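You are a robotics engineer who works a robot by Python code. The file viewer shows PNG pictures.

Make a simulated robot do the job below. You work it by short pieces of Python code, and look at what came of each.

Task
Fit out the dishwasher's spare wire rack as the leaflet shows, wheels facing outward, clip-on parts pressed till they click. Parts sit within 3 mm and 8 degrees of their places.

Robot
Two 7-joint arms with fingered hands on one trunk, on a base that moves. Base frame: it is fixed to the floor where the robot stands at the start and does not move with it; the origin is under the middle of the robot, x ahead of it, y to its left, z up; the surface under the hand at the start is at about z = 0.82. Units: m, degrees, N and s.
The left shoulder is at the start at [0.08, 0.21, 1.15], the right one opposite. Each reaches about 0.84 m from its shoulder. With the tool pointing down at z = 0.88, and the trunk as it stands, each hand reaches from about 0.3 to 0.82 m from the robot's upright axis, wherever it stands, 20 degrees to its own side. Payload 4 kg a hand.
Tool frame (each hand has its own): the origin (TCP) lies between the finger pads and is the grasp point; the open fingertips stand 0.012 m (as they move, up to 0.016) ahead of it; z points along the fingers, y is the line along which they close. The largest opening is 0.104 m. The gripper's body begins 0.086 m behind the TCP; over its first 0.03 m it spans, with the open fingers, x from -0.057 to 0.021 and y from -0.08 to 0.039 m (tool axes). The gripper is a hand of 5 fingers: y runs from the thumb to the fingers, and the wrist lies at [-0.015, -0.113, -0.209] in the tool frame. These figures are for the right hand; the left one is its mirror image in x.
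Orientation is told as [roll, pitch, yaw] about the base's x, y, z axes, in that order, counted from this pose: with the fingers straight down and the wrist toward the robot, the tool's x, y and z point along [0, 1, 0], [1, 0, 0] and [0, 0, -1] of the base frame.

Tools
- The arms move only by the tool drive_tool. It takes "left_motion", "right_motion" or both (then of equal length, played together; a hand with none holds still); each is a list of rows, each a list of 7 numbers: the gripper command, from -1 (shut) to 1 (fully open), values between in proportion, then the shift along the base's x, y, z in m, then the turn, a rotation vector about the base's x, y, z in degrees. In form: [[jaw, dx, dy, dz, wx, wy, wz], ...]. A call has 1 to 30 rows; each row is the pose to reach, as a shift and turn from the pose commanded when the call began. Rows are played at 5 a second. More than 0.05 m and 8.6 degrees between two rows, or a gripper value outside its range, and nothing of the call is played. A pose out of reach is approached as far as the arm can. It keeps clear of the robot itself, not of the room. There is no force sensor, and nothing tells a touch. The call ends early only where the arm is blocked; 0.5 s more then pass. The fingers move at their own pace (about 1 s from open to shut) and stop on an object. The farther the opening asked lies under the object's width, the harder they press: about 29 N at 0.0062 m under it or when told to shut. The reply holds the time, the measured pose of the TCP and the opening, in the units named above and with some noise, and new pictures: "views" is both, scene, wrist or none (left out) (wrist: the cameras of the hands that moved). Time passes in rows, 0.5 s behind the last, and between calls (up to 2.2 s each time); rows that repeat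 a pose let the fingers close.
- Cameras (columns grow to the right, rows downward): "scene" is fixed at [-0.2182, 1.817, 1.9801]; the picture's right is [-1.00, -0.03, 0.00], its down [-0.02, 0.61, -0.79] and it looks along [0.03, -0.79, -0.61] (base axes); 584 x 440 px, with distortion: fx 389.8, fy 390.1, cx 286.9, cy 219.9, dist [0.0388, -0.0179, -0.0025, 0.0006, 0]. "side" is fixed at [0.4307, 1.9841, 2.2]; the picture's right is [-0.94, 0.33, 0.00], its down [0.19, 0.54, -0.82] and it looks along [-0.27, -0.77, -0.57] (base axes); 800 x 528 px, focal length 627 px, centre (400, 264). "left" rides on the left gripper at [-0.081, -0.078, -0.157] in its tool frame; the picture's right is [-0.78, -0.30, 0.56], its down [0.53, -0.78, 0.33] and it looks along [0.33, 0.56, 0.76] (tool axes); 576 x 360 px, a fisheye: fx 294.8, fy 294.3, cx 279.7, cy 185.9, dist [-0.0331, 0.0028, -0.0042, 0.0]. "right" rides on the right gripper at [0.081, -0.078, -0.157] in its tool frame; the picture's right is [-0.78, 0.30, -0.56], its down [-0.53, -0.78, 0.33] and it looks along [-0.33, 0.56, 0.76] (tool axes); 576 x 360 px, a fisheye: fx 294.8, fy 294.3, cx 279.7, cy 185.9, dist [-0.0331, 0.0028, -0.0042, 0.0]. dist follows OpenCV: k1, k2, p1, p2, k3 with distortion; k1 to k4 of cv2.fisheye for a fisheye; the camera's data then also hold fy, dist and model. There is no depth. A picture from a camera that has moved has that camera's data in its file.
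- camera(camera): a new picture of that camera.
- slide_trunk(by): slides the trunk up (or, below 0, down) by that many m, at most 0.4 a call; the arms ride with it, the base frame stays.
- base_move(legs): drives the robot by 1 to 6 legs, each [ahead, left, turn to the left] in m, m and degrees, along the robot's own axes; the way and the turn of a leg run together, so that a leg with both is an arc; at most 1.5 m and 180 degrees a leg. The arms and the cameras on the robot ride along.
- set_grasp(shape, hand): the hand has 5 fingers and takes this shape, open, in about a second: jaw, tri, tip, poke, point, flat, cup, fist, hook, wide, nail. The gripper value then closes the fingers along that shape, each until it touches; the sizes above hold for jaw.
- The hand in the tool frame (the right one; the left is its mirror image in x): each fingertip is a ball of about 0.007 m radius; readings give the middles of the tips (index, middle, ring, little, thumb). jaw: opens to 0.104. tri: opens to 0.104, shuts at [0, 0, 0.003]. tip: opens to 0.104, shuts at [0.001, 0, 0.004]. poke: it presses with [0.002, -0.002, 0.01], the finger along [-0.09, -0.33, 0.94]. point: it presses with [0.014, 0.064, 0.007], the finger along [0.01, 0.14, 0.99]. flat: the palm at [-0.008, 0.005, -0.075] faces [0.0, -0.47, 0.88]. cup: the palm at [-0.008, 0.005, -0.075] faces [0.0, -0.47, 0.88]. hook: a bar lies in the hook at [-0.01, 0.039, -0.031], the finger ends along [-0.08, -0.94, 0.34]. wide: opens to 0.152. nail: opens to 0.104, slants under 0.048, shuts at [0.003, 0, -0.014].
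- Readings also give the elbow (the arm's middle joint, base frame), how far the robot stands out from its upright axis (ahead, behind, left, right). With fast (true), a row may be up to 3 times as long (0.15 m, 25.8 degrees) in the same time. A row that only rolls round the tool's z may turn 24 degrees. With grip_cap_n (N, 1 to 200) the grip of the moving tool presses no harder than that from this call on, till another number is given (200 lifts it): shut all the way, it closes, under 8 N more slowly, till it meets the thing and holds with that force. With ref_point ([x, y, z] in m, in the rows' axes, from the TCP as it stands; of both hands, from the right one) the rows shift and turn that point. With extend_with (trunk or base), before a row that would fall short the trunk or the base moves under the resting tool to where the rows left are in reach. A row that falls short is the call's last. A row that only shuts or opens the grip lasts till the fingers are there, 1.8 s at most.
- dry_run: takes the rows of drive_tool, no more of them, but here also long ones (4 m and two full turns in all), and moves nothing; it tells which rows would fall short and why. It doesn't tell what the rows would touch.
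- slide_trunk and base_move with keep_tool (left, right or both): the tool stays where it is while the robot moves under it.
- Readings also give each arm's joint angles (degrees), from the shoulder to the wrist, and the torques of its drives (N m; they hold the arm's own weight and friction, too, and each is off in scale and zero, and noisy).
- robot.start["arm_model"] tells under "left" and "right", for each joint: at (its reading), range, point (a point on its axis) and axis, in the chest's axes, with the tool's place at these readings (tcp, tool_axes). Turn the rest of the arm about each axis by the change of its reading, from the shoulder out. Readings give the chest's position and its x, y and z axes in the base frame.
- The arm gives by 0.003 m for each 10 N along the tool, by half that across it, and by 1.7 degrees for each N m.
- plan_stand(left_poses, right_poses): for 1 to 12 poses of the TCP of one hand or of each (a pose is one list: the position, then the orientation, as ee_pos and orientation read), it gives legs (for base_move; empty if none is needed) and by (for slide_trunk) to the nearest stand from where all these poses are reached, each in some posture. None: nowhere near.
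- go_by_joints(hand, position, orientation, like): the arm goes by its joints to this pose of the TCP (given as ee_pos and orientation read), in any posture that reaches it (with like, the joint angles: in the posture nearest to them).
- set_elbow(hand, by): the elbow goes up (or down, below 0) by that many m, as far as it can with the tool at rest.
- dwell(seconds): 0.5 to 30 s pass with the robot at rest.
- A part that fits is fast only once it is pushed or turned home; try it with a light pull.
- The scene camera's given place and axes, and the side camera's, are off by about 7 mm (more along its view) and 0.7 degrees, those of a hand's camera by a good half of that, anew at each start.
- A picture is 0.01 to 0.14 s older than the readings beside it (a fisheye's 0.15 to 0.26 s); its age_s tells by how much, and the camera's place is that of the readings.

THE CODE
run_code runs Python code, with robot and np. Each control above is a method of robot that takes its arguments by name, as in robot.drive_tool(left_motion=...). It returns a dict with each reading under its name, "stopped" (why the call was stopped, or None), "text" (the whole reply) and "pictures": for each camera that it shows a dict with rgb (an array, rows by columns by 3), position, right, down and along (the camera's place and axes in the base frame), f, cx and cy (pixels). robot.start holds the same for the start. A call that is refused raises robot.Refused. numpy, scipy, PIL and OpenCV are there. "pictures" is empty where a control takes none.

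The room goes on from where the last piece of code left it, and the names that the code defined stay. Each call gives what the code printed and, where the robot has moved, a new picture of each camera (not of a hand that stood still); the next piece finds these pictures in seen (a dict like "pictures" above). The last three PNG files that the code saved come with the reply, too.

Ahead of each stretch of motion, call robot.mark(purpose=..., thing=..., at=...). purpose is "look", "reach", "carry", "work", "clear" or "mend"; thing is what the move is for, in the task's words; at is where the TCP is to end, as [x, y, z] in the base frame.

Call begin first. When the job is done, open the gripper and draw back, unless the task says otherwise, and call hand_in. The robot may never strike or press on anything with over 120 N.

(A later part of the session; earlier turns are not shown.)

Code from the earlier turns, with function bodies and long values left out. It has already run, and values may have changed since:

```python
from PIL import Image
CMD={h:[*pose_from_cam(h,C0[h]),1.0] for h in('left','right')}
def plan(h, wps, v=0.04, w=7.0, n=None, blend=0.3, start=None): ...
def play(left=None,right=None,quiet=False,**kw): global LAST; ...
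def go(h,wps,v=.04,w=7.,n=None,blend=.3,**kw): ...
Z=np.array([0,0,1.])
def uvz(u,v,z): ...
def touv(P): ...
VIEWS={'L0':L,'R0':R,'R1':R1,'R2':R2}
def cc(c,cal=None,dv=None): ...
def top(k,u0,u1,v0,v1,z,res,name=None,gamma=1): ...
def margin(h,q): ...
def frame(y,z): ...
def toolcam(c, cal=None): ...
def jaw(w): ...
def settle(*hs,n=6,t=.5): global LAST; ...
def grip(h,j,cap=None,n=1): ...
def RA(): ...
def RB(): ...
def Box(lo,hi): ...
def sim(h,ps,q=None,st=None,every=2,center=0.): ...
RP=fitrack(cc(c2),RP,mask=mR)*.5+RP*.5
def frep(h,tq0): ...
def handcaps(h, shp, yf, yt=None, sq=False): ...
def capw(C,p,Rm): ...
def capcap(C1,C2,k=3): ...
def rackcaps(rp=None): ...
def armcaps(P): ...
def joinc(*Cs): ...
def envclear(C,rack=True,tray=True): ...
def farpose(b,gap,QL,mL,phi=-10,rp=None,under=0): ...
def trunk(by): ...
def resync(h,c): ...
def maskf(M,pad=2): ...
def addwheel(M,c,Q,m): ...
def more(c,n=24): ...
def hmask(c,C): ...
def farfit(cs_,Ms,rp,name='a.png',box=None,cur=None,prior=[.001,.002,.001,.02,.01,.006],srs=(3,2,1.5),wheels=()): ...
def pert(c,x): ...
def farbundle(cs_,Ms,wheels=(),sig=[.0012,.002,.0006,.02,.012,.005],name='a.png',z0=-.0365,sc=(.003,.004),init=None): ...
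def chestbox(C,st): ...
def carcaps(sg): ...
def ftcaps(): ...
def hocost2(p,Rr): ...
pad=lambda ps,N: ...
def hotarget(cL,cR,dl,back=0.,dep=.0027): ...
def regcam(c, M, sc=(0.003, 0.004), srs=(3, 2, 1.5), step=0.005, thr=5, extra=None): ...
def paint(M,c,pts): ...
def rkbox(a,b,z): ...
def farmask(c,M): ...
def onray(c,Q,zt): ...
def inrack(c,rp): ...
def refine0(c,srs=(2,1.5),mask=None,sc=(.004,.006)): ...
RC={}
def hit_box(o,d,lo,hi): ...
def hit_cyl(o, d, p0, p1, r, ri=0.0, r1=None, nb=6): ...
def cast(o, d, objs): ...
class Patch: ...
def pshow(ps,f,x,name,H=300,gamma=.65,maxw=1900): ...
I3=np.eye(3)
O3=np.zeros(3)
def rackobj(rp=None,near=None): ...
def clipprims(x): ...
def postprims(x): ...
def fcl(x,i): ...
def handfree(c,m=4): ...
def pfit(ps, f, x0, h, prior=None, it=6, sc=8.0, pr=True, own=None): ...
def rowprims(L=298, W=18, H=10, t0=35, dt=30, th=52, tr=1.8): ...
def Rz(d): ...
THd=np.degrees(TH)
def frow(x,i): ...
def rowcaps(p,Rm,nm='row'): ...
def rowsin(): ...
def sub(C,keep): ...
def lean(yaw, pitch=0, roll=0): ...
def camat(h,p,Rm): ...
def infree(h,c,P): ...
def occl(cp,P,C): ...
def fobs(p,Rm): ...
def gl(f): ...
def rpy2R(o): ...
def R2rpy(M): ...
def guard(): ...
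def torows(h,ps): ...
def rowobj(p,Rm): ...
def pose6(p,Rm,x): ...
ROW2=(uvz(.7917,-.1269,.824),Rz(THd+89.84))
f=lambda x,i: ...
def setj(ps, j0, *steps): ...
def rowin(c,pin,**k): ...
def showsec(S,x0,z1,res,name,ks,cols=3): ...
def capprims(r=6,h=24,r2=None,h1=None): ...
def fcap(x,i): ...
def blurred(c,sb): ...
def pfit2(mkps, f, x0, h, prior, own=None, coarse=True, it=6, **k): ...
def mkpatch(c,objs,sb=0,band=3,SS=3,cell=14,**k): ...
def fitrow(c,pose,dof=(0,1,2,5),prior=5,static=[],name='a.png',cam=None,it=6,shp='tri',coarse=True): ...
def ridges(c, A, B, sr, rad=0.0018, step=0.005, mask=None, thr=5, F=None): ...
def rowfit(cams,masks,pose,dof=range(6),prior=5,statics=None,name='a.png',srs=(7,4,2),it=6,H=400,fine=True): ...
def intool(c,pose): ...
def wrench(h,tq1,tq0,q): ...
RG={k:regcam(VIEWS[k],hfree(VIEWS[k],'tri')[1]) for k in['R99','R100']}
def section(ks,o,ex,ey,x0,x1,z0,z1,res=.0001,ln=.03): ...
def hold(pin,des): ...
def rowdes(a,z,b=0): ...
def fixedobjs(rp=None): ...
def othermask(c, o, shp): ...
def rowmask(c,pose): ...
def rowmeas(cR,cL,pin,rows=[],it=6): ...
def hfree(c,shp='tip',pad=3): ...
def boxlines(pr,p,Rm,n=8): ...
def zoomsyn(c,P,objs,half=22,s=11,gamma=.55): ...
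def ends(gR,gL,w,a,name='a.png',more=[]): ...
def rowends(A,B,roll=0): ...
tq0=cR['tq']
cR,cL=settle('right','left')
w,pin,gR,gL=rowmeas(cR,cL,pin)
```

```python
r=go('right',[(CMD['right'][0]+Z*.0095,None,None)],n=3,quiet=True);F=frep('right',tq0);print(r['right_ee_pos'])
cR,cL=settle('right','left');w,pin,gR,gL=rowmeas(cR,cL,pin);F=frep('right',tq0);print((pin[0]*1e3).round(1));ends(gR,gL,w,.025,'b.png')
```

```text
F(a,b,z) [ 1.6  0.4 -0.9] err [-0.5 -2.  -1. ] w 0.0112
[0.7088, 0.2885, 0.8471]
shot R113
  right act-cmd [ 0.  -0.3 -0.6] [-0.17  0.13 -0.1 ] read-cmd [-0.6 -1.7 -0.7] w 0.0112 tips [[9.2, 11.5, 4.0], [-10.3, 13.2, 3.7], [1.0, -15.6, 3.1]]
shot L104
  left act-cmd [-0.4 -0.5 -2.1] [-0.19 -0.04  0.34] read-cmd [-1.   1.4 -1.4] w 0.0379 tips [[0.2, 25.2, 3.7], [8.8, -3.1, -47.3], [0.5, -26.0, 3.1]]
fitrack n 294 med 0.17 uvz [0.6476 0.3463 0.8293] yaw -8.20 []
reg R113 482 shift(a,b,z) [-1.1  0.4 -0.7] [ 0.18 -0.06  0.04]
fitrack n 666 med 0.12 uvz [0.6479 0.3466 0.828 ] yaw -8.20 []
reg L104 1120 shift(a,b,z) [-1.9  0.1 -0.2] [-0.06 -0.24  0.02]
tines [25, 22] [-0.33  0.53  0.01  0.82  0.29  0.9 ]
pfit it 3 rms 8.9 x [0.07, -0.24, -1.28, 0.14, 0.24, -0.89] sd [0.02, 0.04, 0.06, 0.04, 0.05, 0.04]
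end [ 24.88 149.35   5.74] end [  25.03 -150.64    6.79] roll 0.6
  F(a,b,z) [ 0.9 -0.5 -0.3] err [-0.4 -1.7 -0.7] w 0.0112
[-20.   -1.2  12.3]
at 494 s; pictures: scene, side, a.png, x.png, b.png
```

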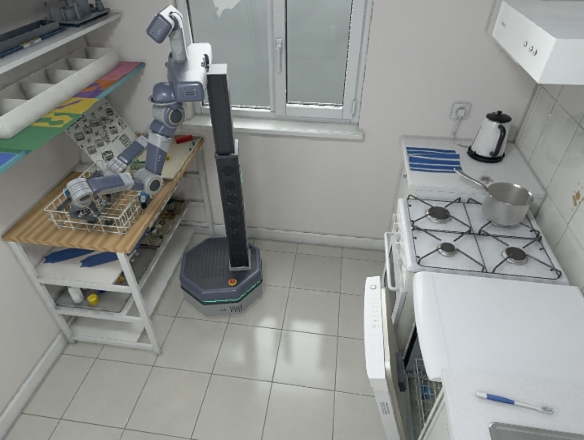

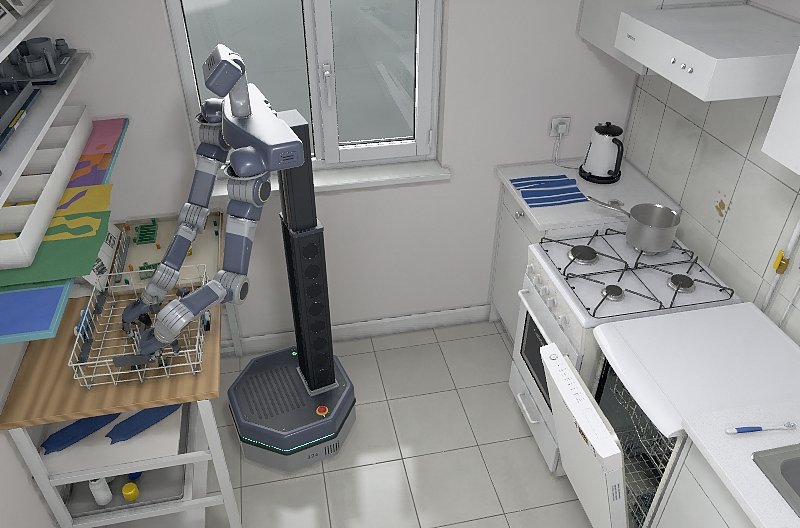

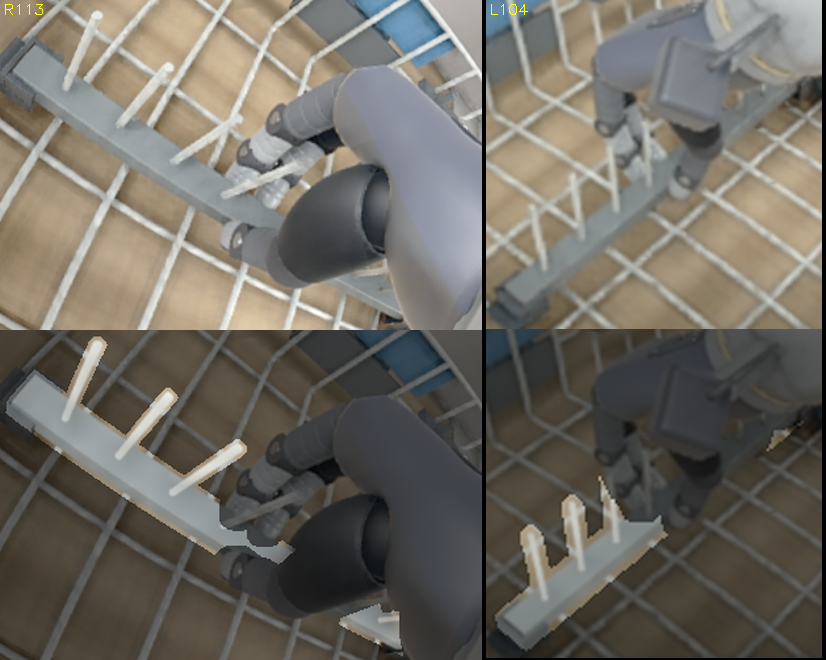

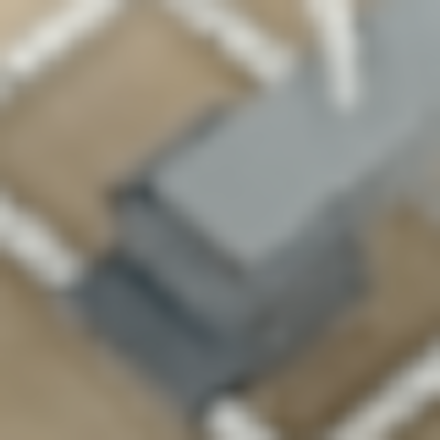

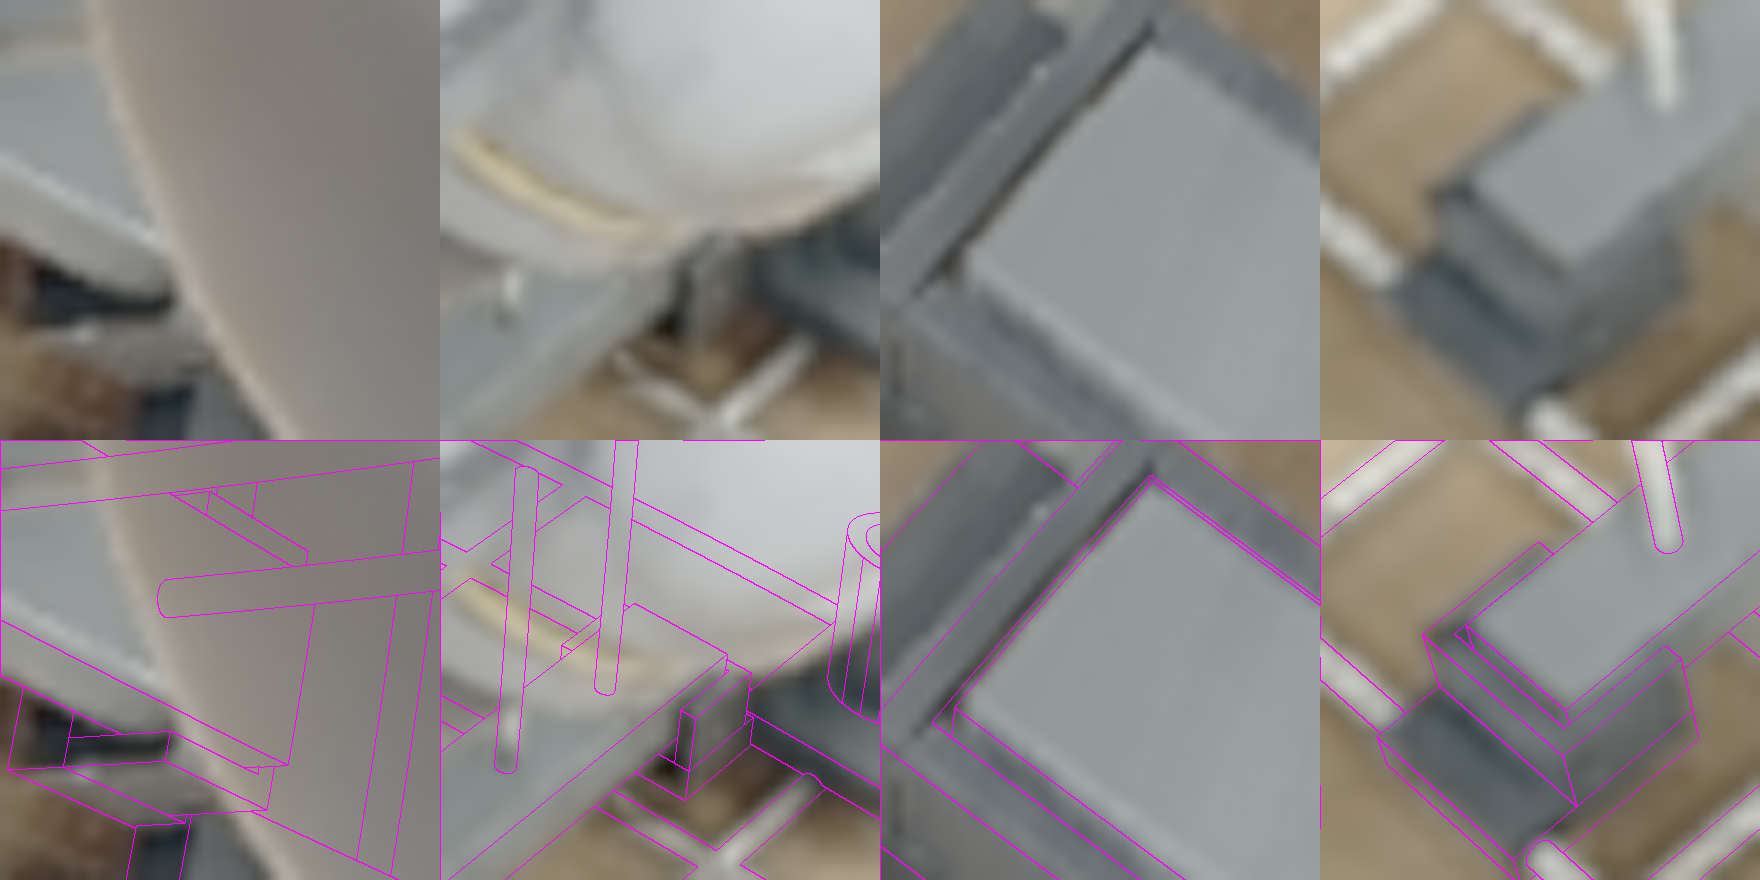

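```python
def clip2(x,a,s):
    ho,hi,b0,b1,b2,b3,z0,z1,z2,zf,da,db=np.array(x)*1e-3;a=a+da;o=np.array([0,db,0])
    B=lambda lo,hi_:Box(np.array(lo)+o,np.array(hi_)+o)
    return [(1,[B([a-ho,s*b2,z0],[a+ho,s*b3,z1])],O3,I3),(4,[B([a-hi,s*b0,z0],[a+hi,s*b1,zf])],O3,I3),(2,[B([a-ho,s*b0,z0],[a-hi,s*b2,z2]),B([a+hi,s*b0,z0],[a+ho,s*b2,z2]),B([a-hi,s*b1,z0],[a+hi,s*b2,z2])],O3,I3)]
cams=[inrack(gR,RP),inrack(gL,RP),RC['R73'],RC['R91'],RC['L3'],inrack(RG['R97'],RP),inrack(RG['R94'],RP),RC['R73']];sg=[1,1,1,1,1,-1,-1,-1]
f=lambda x,i:clip2(np.r_[x[:10],x[10+2*i:12+2*i]],-.0547,sg[i])
x0=np.array([12.86,10.05,134.27,150.45,153.2,163.46,-3.48,2.72,13.65,3.5]+[0,0]*len(cams))
PS=[mkpatch(c,f(x0,i),static=[rackobj()],band=2,SS=5) for i,c in enumerate(cams)]
x=pfit(PS,f,x0,.25,prior=[3]*10+[.4]*2*len(cams),own=[None]*10+[[i//2] for i in range(2*len(cams))],it=8,pr=2);pshow(PS,f,x,'a.png',H=400,gamma=.55)
```

```text
pfit it 7 rms 7.5 x [12.76, 10.06, 133.72, 150.42, 153.57, 162.71, -2.61, 5.75, 13.68, 3.72, 0.02, 0.29, 0.1, 0.09, 0.57, -0.32, -0.39, -0.1, 0.09, -0.03, -0.5, 0.01, -0.57, -0.0, -0.13, -0.02] sd [0.04, 0.04, 0.15, 0.15, 0.16, 0.17, 0.27, 0.22, 0.15, 0.2, 0.05, 0.15, 0.12, 0.2, 0.11, 0.21, 0.16, 0.21, 0.11, 0.18, 0.05, 0.17, 0.06, 0.17, 0.1, 0.18]
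at 494 s; pictures: a.png
```

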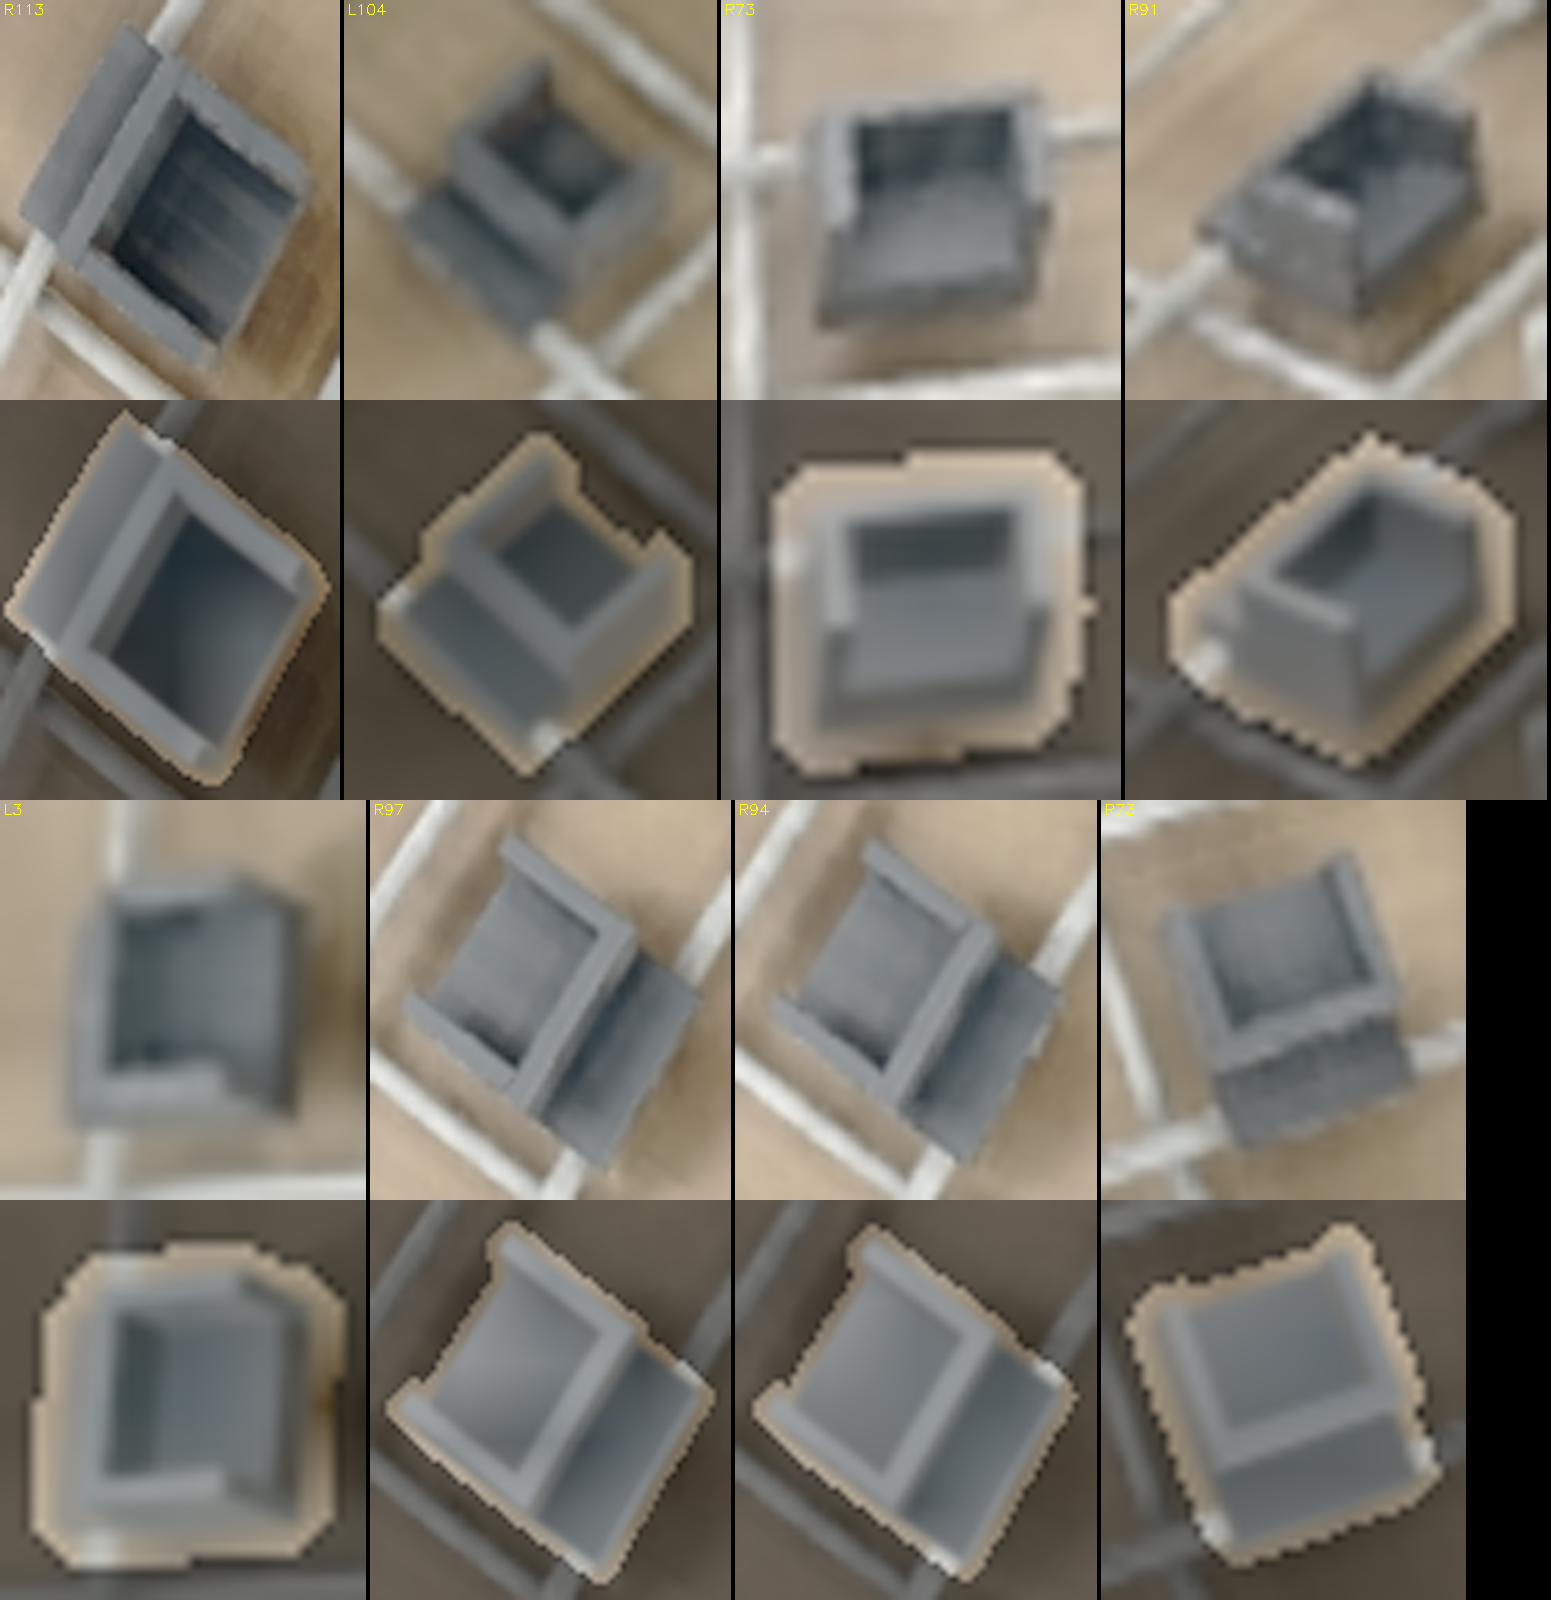

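```python
r=go('right',[(CMD['right'][0]+RB()*.0008-Z*.008,None,None)],n=3,quiet=True,grip_cap_n=26);F=frep('right',tq0);print(r['right_ee_pos'])
for dz in(.003,.003,.003):
    r=go('right',[(CMD['right'][0]-Z*dz,None,None)],n=2,quiet=True);F=frep('right',tq0);print(r['right_ee_pos'])
    if r['stopped']:break
cR,cL=settle('right','left');w,pin,gR,gL=rowmeas(cR,cL,pin);F=frep('right',tq0);print((pin[0]*1e3).round(1))
```

```text
F(a,b,z) [-0.6 -1.9  9.1] err [-0.6 -0.2  4.8] w 0.0114
[0.7091, 0.2911, 0.8449]
  F(a,b,z) [-1.4 -2.  15.5] err [-0.5 -0.   7.3] w 0.0114
[0.7092, 0.2912, 0.8444]
  F(a,b,z) [-2.5 -4.9 20.1] err [-1.8  0.8 10.3] w 0.0107
[0.7081, 0.2922, 0.8444]
  F(a,b,z) [-3.3 -7.6 26.1] err [-1.7  1.  12.9] w 0.0108
[0.7082, 0.2924, 0.844]
shot R114
  right act-cmd [-0.6  1.  13. ] [ 0.24 -0.38 -0.11] read-cmd [-1.5  1.2 12.8] w 0.0108 tips [[8.1, 12.2, 4.3], [-8.7, 12.6, 3.2], [-0.8, -13.2, 2.9]]
shot L105
  left act-cmd [-3.   0.4 -0.3] [-0.06 -0.13  0.3 ] read-cmd [-2.8 -1.3 -0.8] w 0.0379 tips [[0.2, 25.2, 3.7], [8.8, -3.1, -47.3], [0.5, -26.0, 3.1]]
fitrack n 291 med 0.17 uvz [0.6466 0.3461 0.8291] yaw -8.20 []
reg R114 481 shift(a,b,z) [-0.1  0.6 -0.6] [ 0.13 -0.11  0.03]
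fitrack n 668 med 0.14 uvz [0.6463 0.3485 0.8285] yaw -8.26 []
reg L105 1115 shift(a,b,z) [-0.5 -1.8 -1.1] [-0.12 -0.25  0.07]
tines [26, 23] [ 1.46  0.03  0.01 -1.32 -0.58  1.09]
pfit it 5 rms 8.6 x [0.18, -0.08, 2.45, 0.17, -0.17, -0.85] sd [0.02, 0.04, 0.06, 0.05, 0.06, 0.04]
end [ 24.91 150.     5.13] end [  25.48 -150.      5.45] roll -0.1
  F(a,b,z) [-2.2 -7.3 25. ] err [-1.7  1.  12.8] w 0.0108
[-21.7  -1.3   9.9]
at 497 s; pictures: scene, right, side, a.png
```

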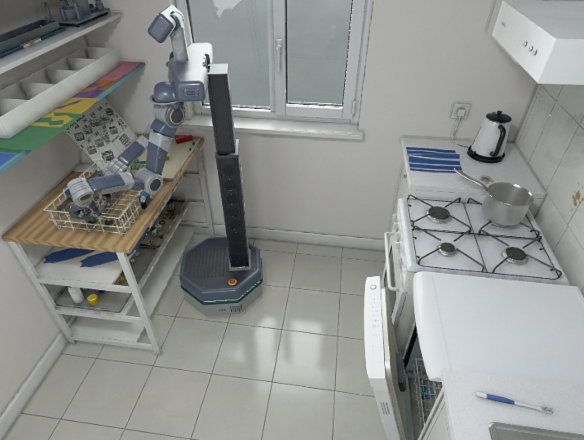

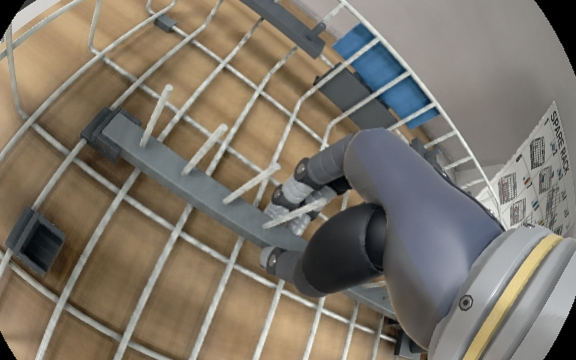

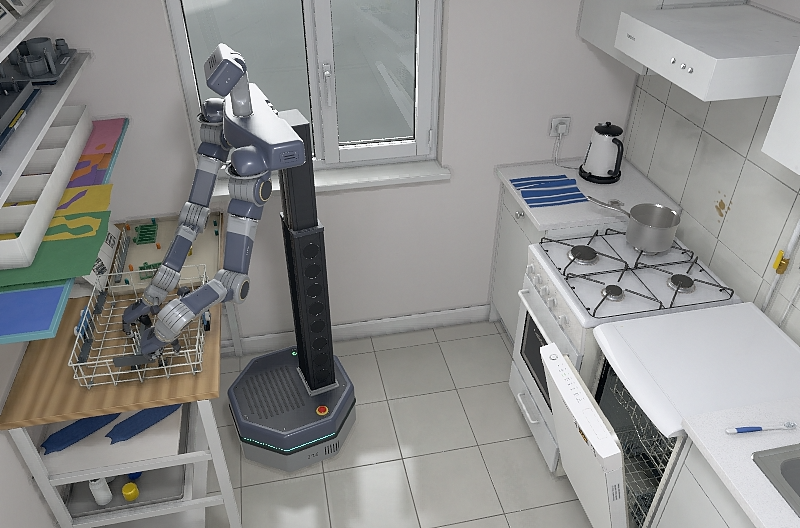

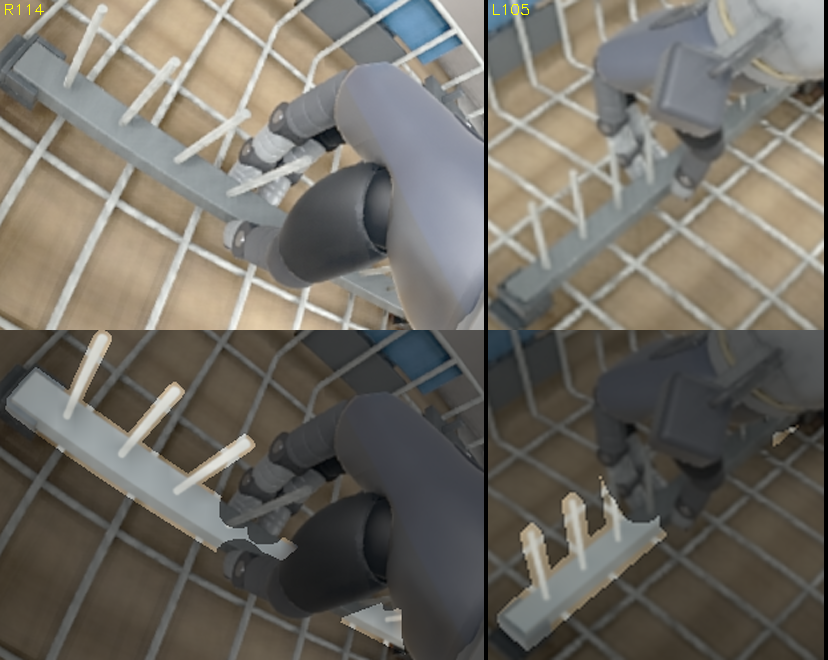

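```python
r=go('right',[(CMD['right'][0]+Z*.0178-RB()*.0005,None,None)],n=4,quiet=True);F=frep('right',tq0);print(r['right_ee_pos'])
cR,cL=settle('right','left');w,pin,gR,gL=rowmeas(cR,cL,pin);F=frep('right',tq0);print((pin[0]*1e3).round(1))
```

```text
F(a,b,z) [0.3 0.9 0.2] err [ 0.4 -0.8  0. ] w 0.01
[0.7099, 0.2898, 0.8489]
shot R115
  right act-cmd [ 0.1 -0.2 -0.1] [-0.18  0.03  0.  ] read-cmd [ 0.2 -0.9  0.1] w 0.01 tips [[9.0, 11.6, 4.4], [-8.6, 13.0, 3.8], [0.3, -13.9, 2.6]]
shot L106
  left act-cmd [-0.7  1.1 -2.9] [-0.18 -0.01  0.28] read-cmd [-1.1  0.5 -0.9] w 0.0379 tips [[0.2, 25.2, 3.7], [8.8, -3.1, -47.3], [0.5, -26.0, 3.1]]
fitrack n 293 med 0.17 uvz [0.6477 0.3462 0.8296] yaw -8.21 []
reg R115 479 shift(a,b,z) [-1.2  0.4 -0.9] [0.23 0.04 0.04]
fitrack n 664 med 0.12 uvz [0.647  0.3479 0.8268] yaw -8.27 []
reg L106 1119 shift(a,b,z) [-1.4 -1.4  0.9] [-0.06 -0.28  0.09]
tines [25, 20] [-0.97  0.59  0.01  0.53  1.33  0.55]
pfit it 4 rms 8.5 x [-0.22, -0.27, -2.17, -0.01, 1.21, -0.71] sd [0.02, 0.04, 0.06, 0.04, 0.06, 0.04]
end [ 24.77 149.32   9.18] end [  25.63 -150.67    6.17] roll -0.0
  F(a,b,z) [0.2 0.7 0.5] err [ 0.4 -0.8  0.1] w 0.01
[-20.4  -1.   12. ]
at 499 s; pictures: scene, right, side, a.png
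```

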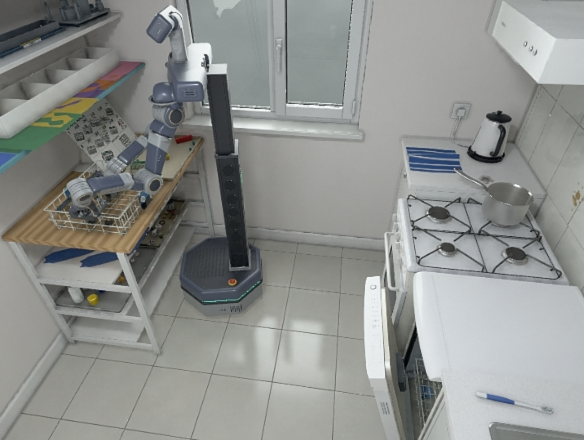

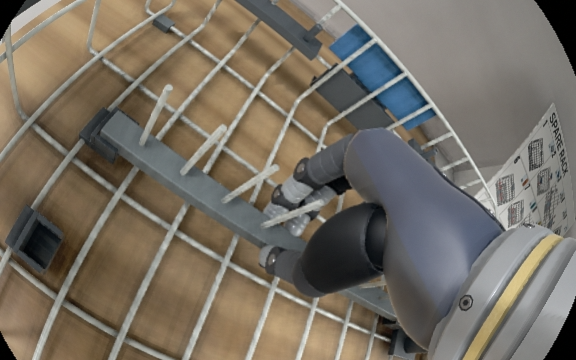

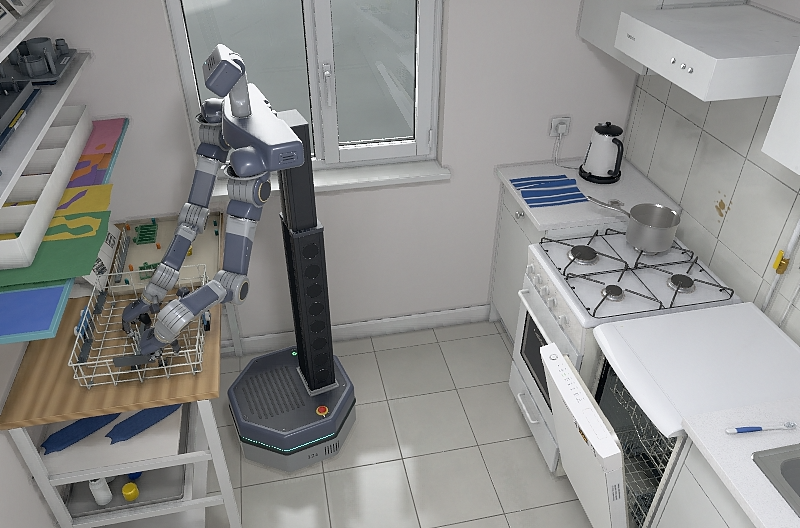

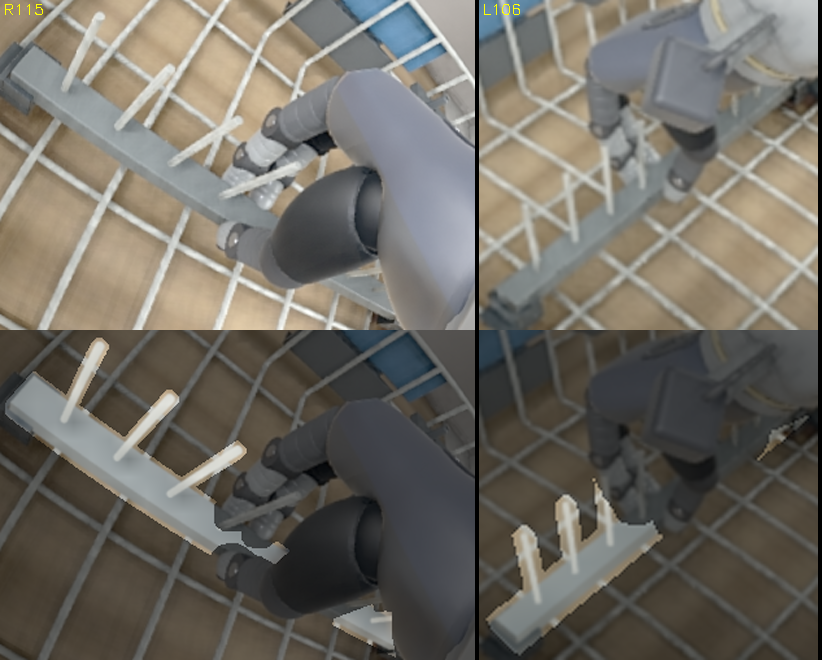

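```python
r=go('right',[(CMD['right'][0]-Z*.0065+RB()*.0007,None,None)],n=3,quiet=True);F=frep('right',tq0);print(r['right_ee_pos'])
cR,cL=settle('right','left');w,pin,gR,gL=rowmeas(cR,cL,pin)
ROWA=w;pinRow=pin
```

```text
F(a,b,z) [-0.  -2.4  6.3] err [-0.  -1.1  2.8] w 0.01
[0.7096, 0.2903, 0.8452]
shot R116
  right act-cmd [0.5 0.  2.4] [-0.13 -0.1  -0.02] read-cmd [-0.1 -1.   2.8] w 0.01 tips [[9.0, 11.6, 4.4], [-9.0, 12.2, 2.8], [0.3, -13.9, 2.6]]
shot L107
  left act-cmd [-1.   0.7 -2.9] [-0.17 -0.03  0.27] read-cmd [-1.6  0.5 -0.8] w 0.0379 tips [[0.2, 25.2, 3.7], [8.8, -3.1, -47.3], [0.5, -26.0, 3.1]]
fitrack n 287 med 0.17 uvz [0.648  0.3464 0.8287] yaw -8.15 []
reg R116 476 shift(a,b,z) [-1.5  0.3 -0. ] [ 0.2   0.05 -0.02]
fitrack n 658 med 0.13 uvz [0.6471 0.3482 0.8268] yaw -8.27 []
reg L107 1109 shift(a,b,z) [-1.5 -1.6  0.7] [-0.09 -0.28  0.09]
tines [27, 23] [ 0.31 -0.42  0.01 -0.14 -1.83 -0.05]
pfit it 3 rms 8.7 x [0.11, 0.33, 0.75, 0.09, 0.13, 0.14] sd [0.02, 0.04, 0.06, 0.05, 0.05, 0.04]
end [ 24.89 149.7    5.1 ] end [  25.49 -150.3     5.45] roll 0.0
at 500 s; pictures: scene, right, side, a.png
```

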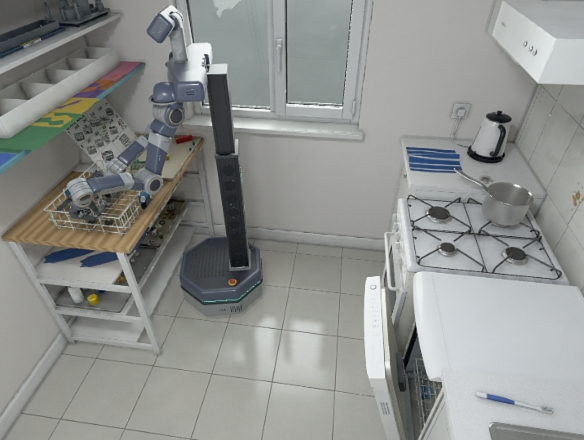

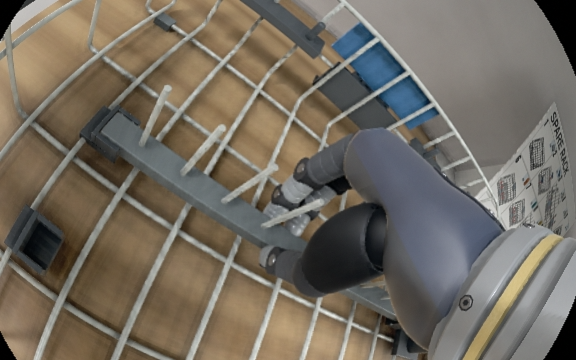

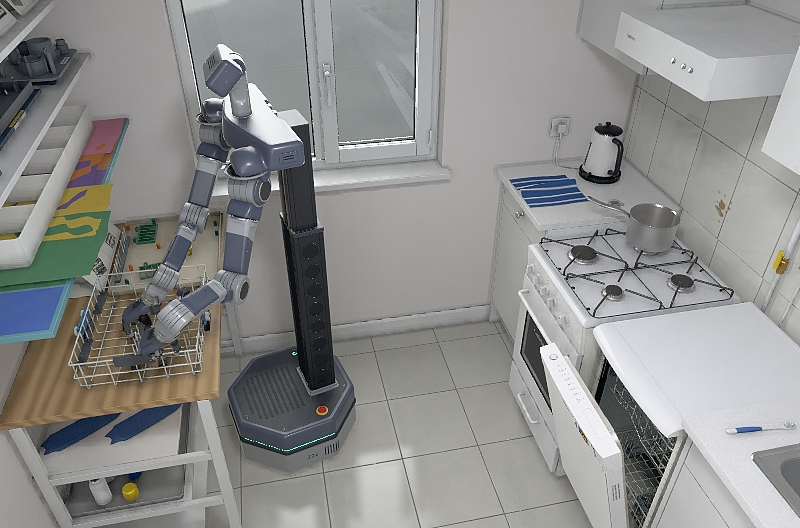

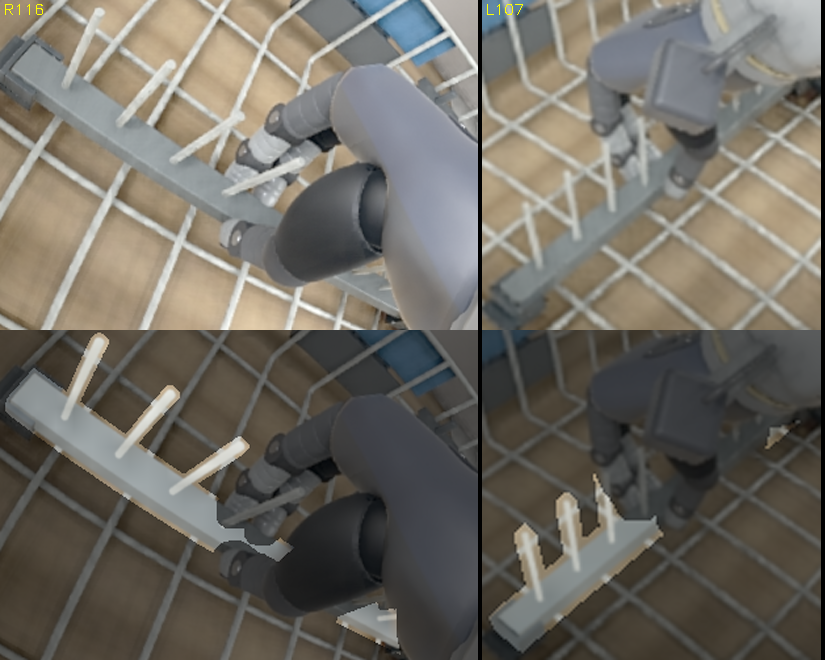

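```python
c=VIEWS['R92'];r2=rowfit([cc(c)],[hfree(c,'tri')[0]],ROW2,dof=(0,1,2,5),prior=[4,4,1,3],name='b.png');print((touv(r2[0])*1e3).round(1),np.degrees(np.arctan2(r2[1][1,0],r2[1][0,0]))-THd)
Image.fromarray(np.vstack([top(cc(k),.66,.83,-.41,.05,.832,.0003,gamma=.75) for k in['R92','R84']])).save('a.png')
```

```text
tines [55] [1.   1.   0.   0.16]
pfit it 2 rms 8.6 x [-0.1, -0.06, -0.14, 0.2] sd [0.04, 0.1, 0.13, 0.09]
[ 790.8 -126.   823.9] 89.98280721683668
at 500 s; pictures: b.png, a.png
```

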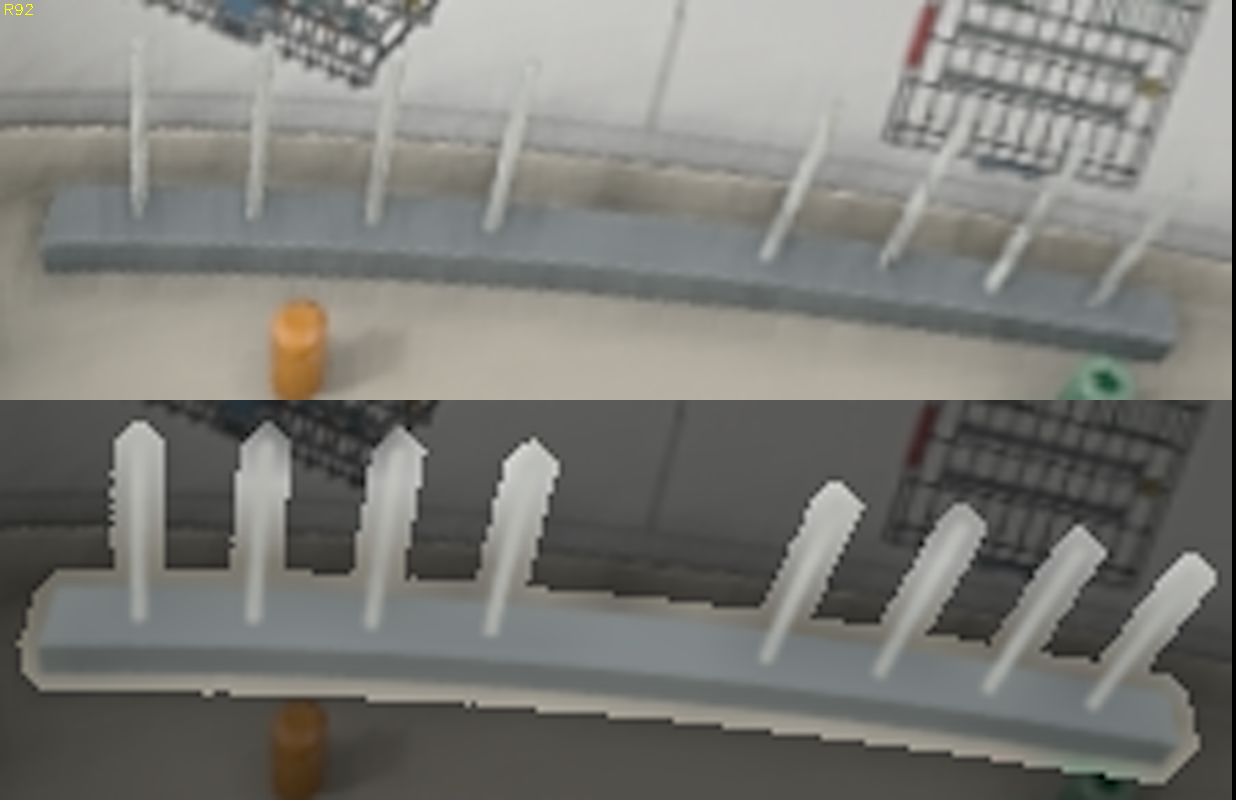

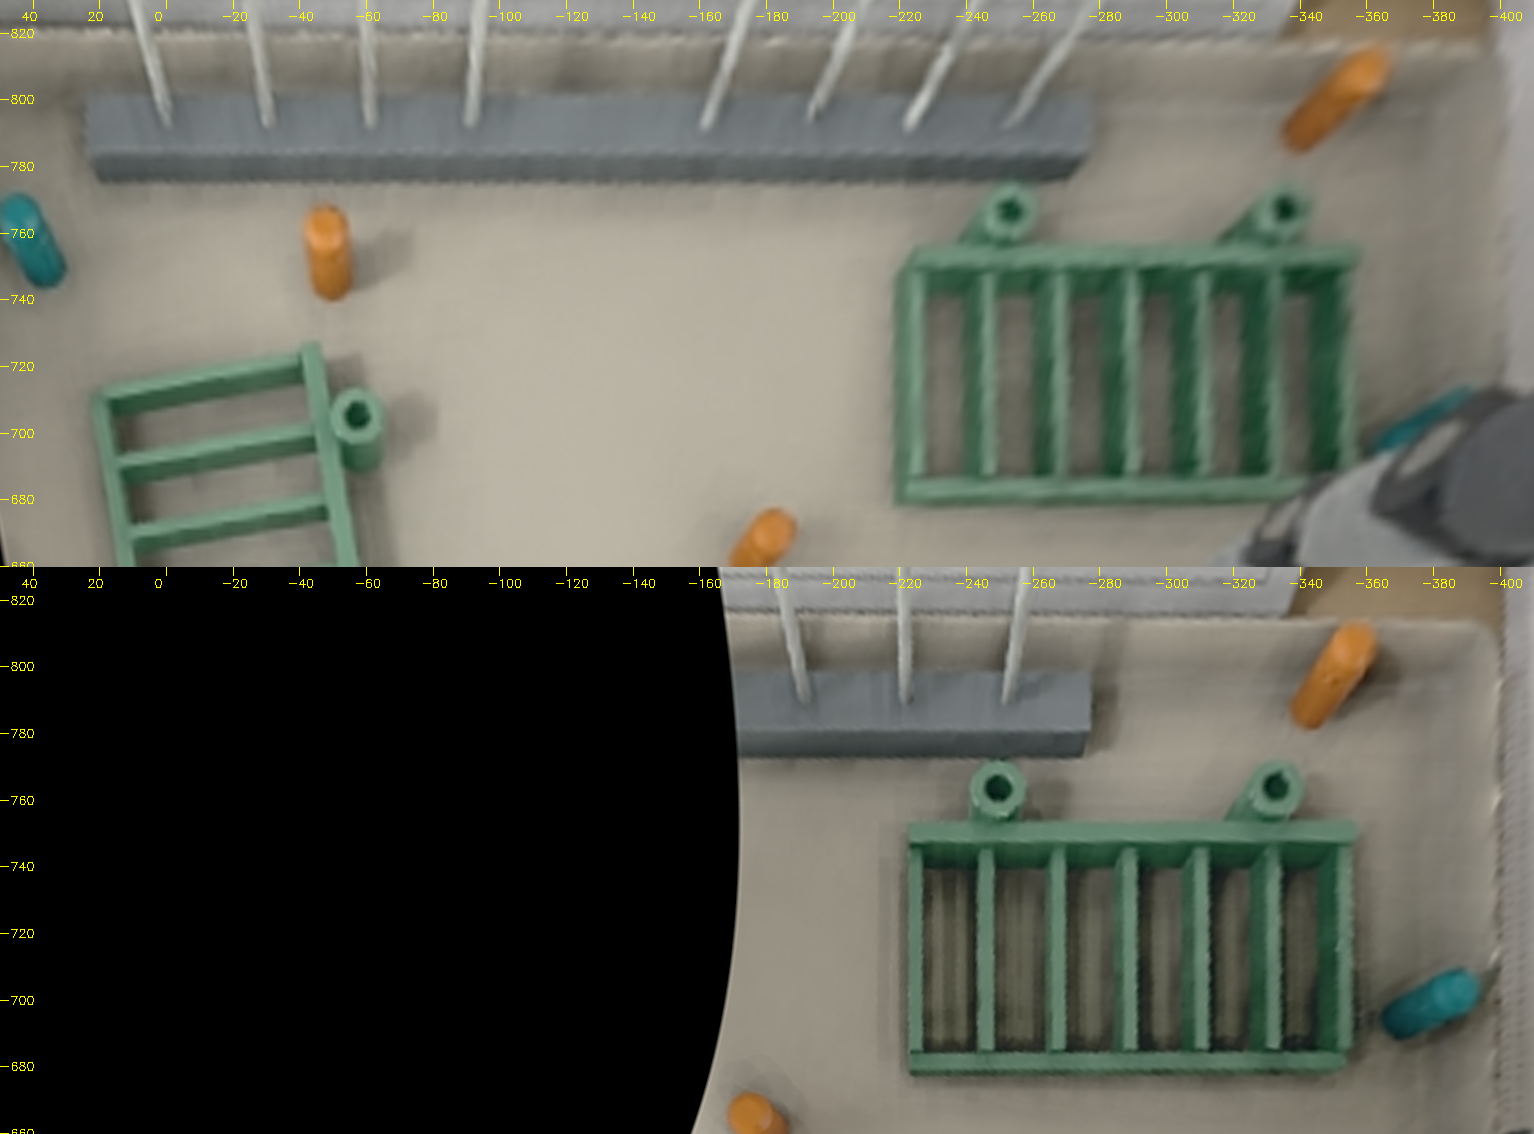

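```python
ROW2=(uvz(.791,-.1263,.8245),Rz(THd-90));ex,ey=ROW2[1][:,0],ROW2[1][:,1];Rg=frame(ey,-Z)
pH=ROW2[0]-ex*.0185+ey*(.0080-.019)+Z*(.010+.0135+.006)
p=CMD['right'][0];zc=.968
ps=plan('right',[(p*[1,1,0]+Z*zc,None,None,.022),(pH*[1,1,0]+Z*zc-ey*.012,Rg,None),(pH+Z*.055,None,None,.03),(pH,None,None,.016)],v=.045,blend=.25,start=[p+Z*.002,CMD['right'][1],jaw(.024)])
o=sim('right',ps,every=0,center=.05);H=handcaps('right','tri',19,20);E=joinc(rackcaps(),ftcaps(),rowcaps(*ROWA),rowcaps(*ROW2))
print(len(ps),[(capcap(capw(H,p_,Rm),E,1)[0][2],envclear(joinc(capw(H,p_,Rm),armcaps(P)),False,False),round(margin('right',q))) for q,P,p_,Rm in o[::2]+o[-1:]])
robot.mark(purpose='clear',thing='tine row',at=(p*[1,1,0]+Z*zc).tolist())
r=grip('right',jaw(.024),200)
robot.mark(purpose='reach',thing='second tine row',at=pH.tolist())
r=play(right=ps)
cR,cL=settle('right','left')
pin=rowfit([toolcam(cR)],[hfree(cR,'tri')[0]],intool(cR,ROW2),prior=[3,3,3,1,1,4])
print('tips in row frame',((cR['tips']-pin[0])@pin[1]*1e3).round(1).tolist(),pin[1].round(3));tq0=cR['tq']
```

```text
24 [(2.4, (18, 'table'), 40), (12.5, (56, 'table'), 34), (28.0, (100, 'table'), 28), (61.3, (95, 'shelf'), 24), (58.6, (79, 'shelf'), 23), (42.6, (65, 'shelf'), 27), (31.9, (52, 'shelf'), 31), (71.6, (41, 'shelf'), 34), (67.6, (32, 'shelf'), 34), (24.7, (70, 'shelf'), 43), (2.0, (51, 'leaf'), 51), (2.0, (27, 'table'), 56), (2.0, (23, 'table'), 57)]
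right t 501.8 pos [0.7092, 0.2906, 0.8417] [-1.7, -0.8, -7.7] err mm [-0.6 -0.8 -0.7] deg [0.1 0.2 0.1] w 0.0222 q [-41.2, 41.9, -29.6, 41.6, -19.0, -74.1, 82.9]
right t 507.0 pos [0.7632, -0.193, 0.8543] [-0.2, 0.1, -6.2] err mm [-0.6 -1.5  0.3] deg [-0.2  0.1  0. ] w 0.0222 q [24.3, 6.7, -2.9, 88.1, 6.6, -58.3, -10.5]
shot R117
  right act-cmd [ 0.1  0.2 -0.4] [-0.24  0.07 -0.09] read-cmd [-0.6 -1.1  0. ] w 0.0222 tips [[9.1, 19.3, 3.6], [-9.0, 18.8, 4.4], [-0.8, -20.0, 2.7]]
shot L108
  left act-cmd [-1.3  1.  -1.2] [-0.21 -0.09  0.42] read-cmd [-1.7 -0.7 -0.5] w 0.0379 tips [[0.2, 25.2, 3.7], [8.8, -3.1, -47.3], [0.5, -26.0, 3.1]]
tines [30] [-2.01 -1.33  0.    0.   -0.02 -0.42]
pfit it 2 rms 7.9 x [0.2, -0.14, 0.07, -0.25, 0.14, 0.04] sd [0.03, 0.05, 0.09, 0.09, 0.08, 0.05]
tips in row frame [[-26.0, 9.7, 25.4], [-7.9, 9.2, 24.7], [7.6, -16.4, 83.7], [18.9, -17.7, 91.6], [-16.0, -29.6, 26.2]] [[-1.    -0.001 -0.005]
 [-0.001  1.     0.003]
 [ 0.005  0.003 -1.   ]]
at 507 s; pictures: scene, right, side, a.png
```

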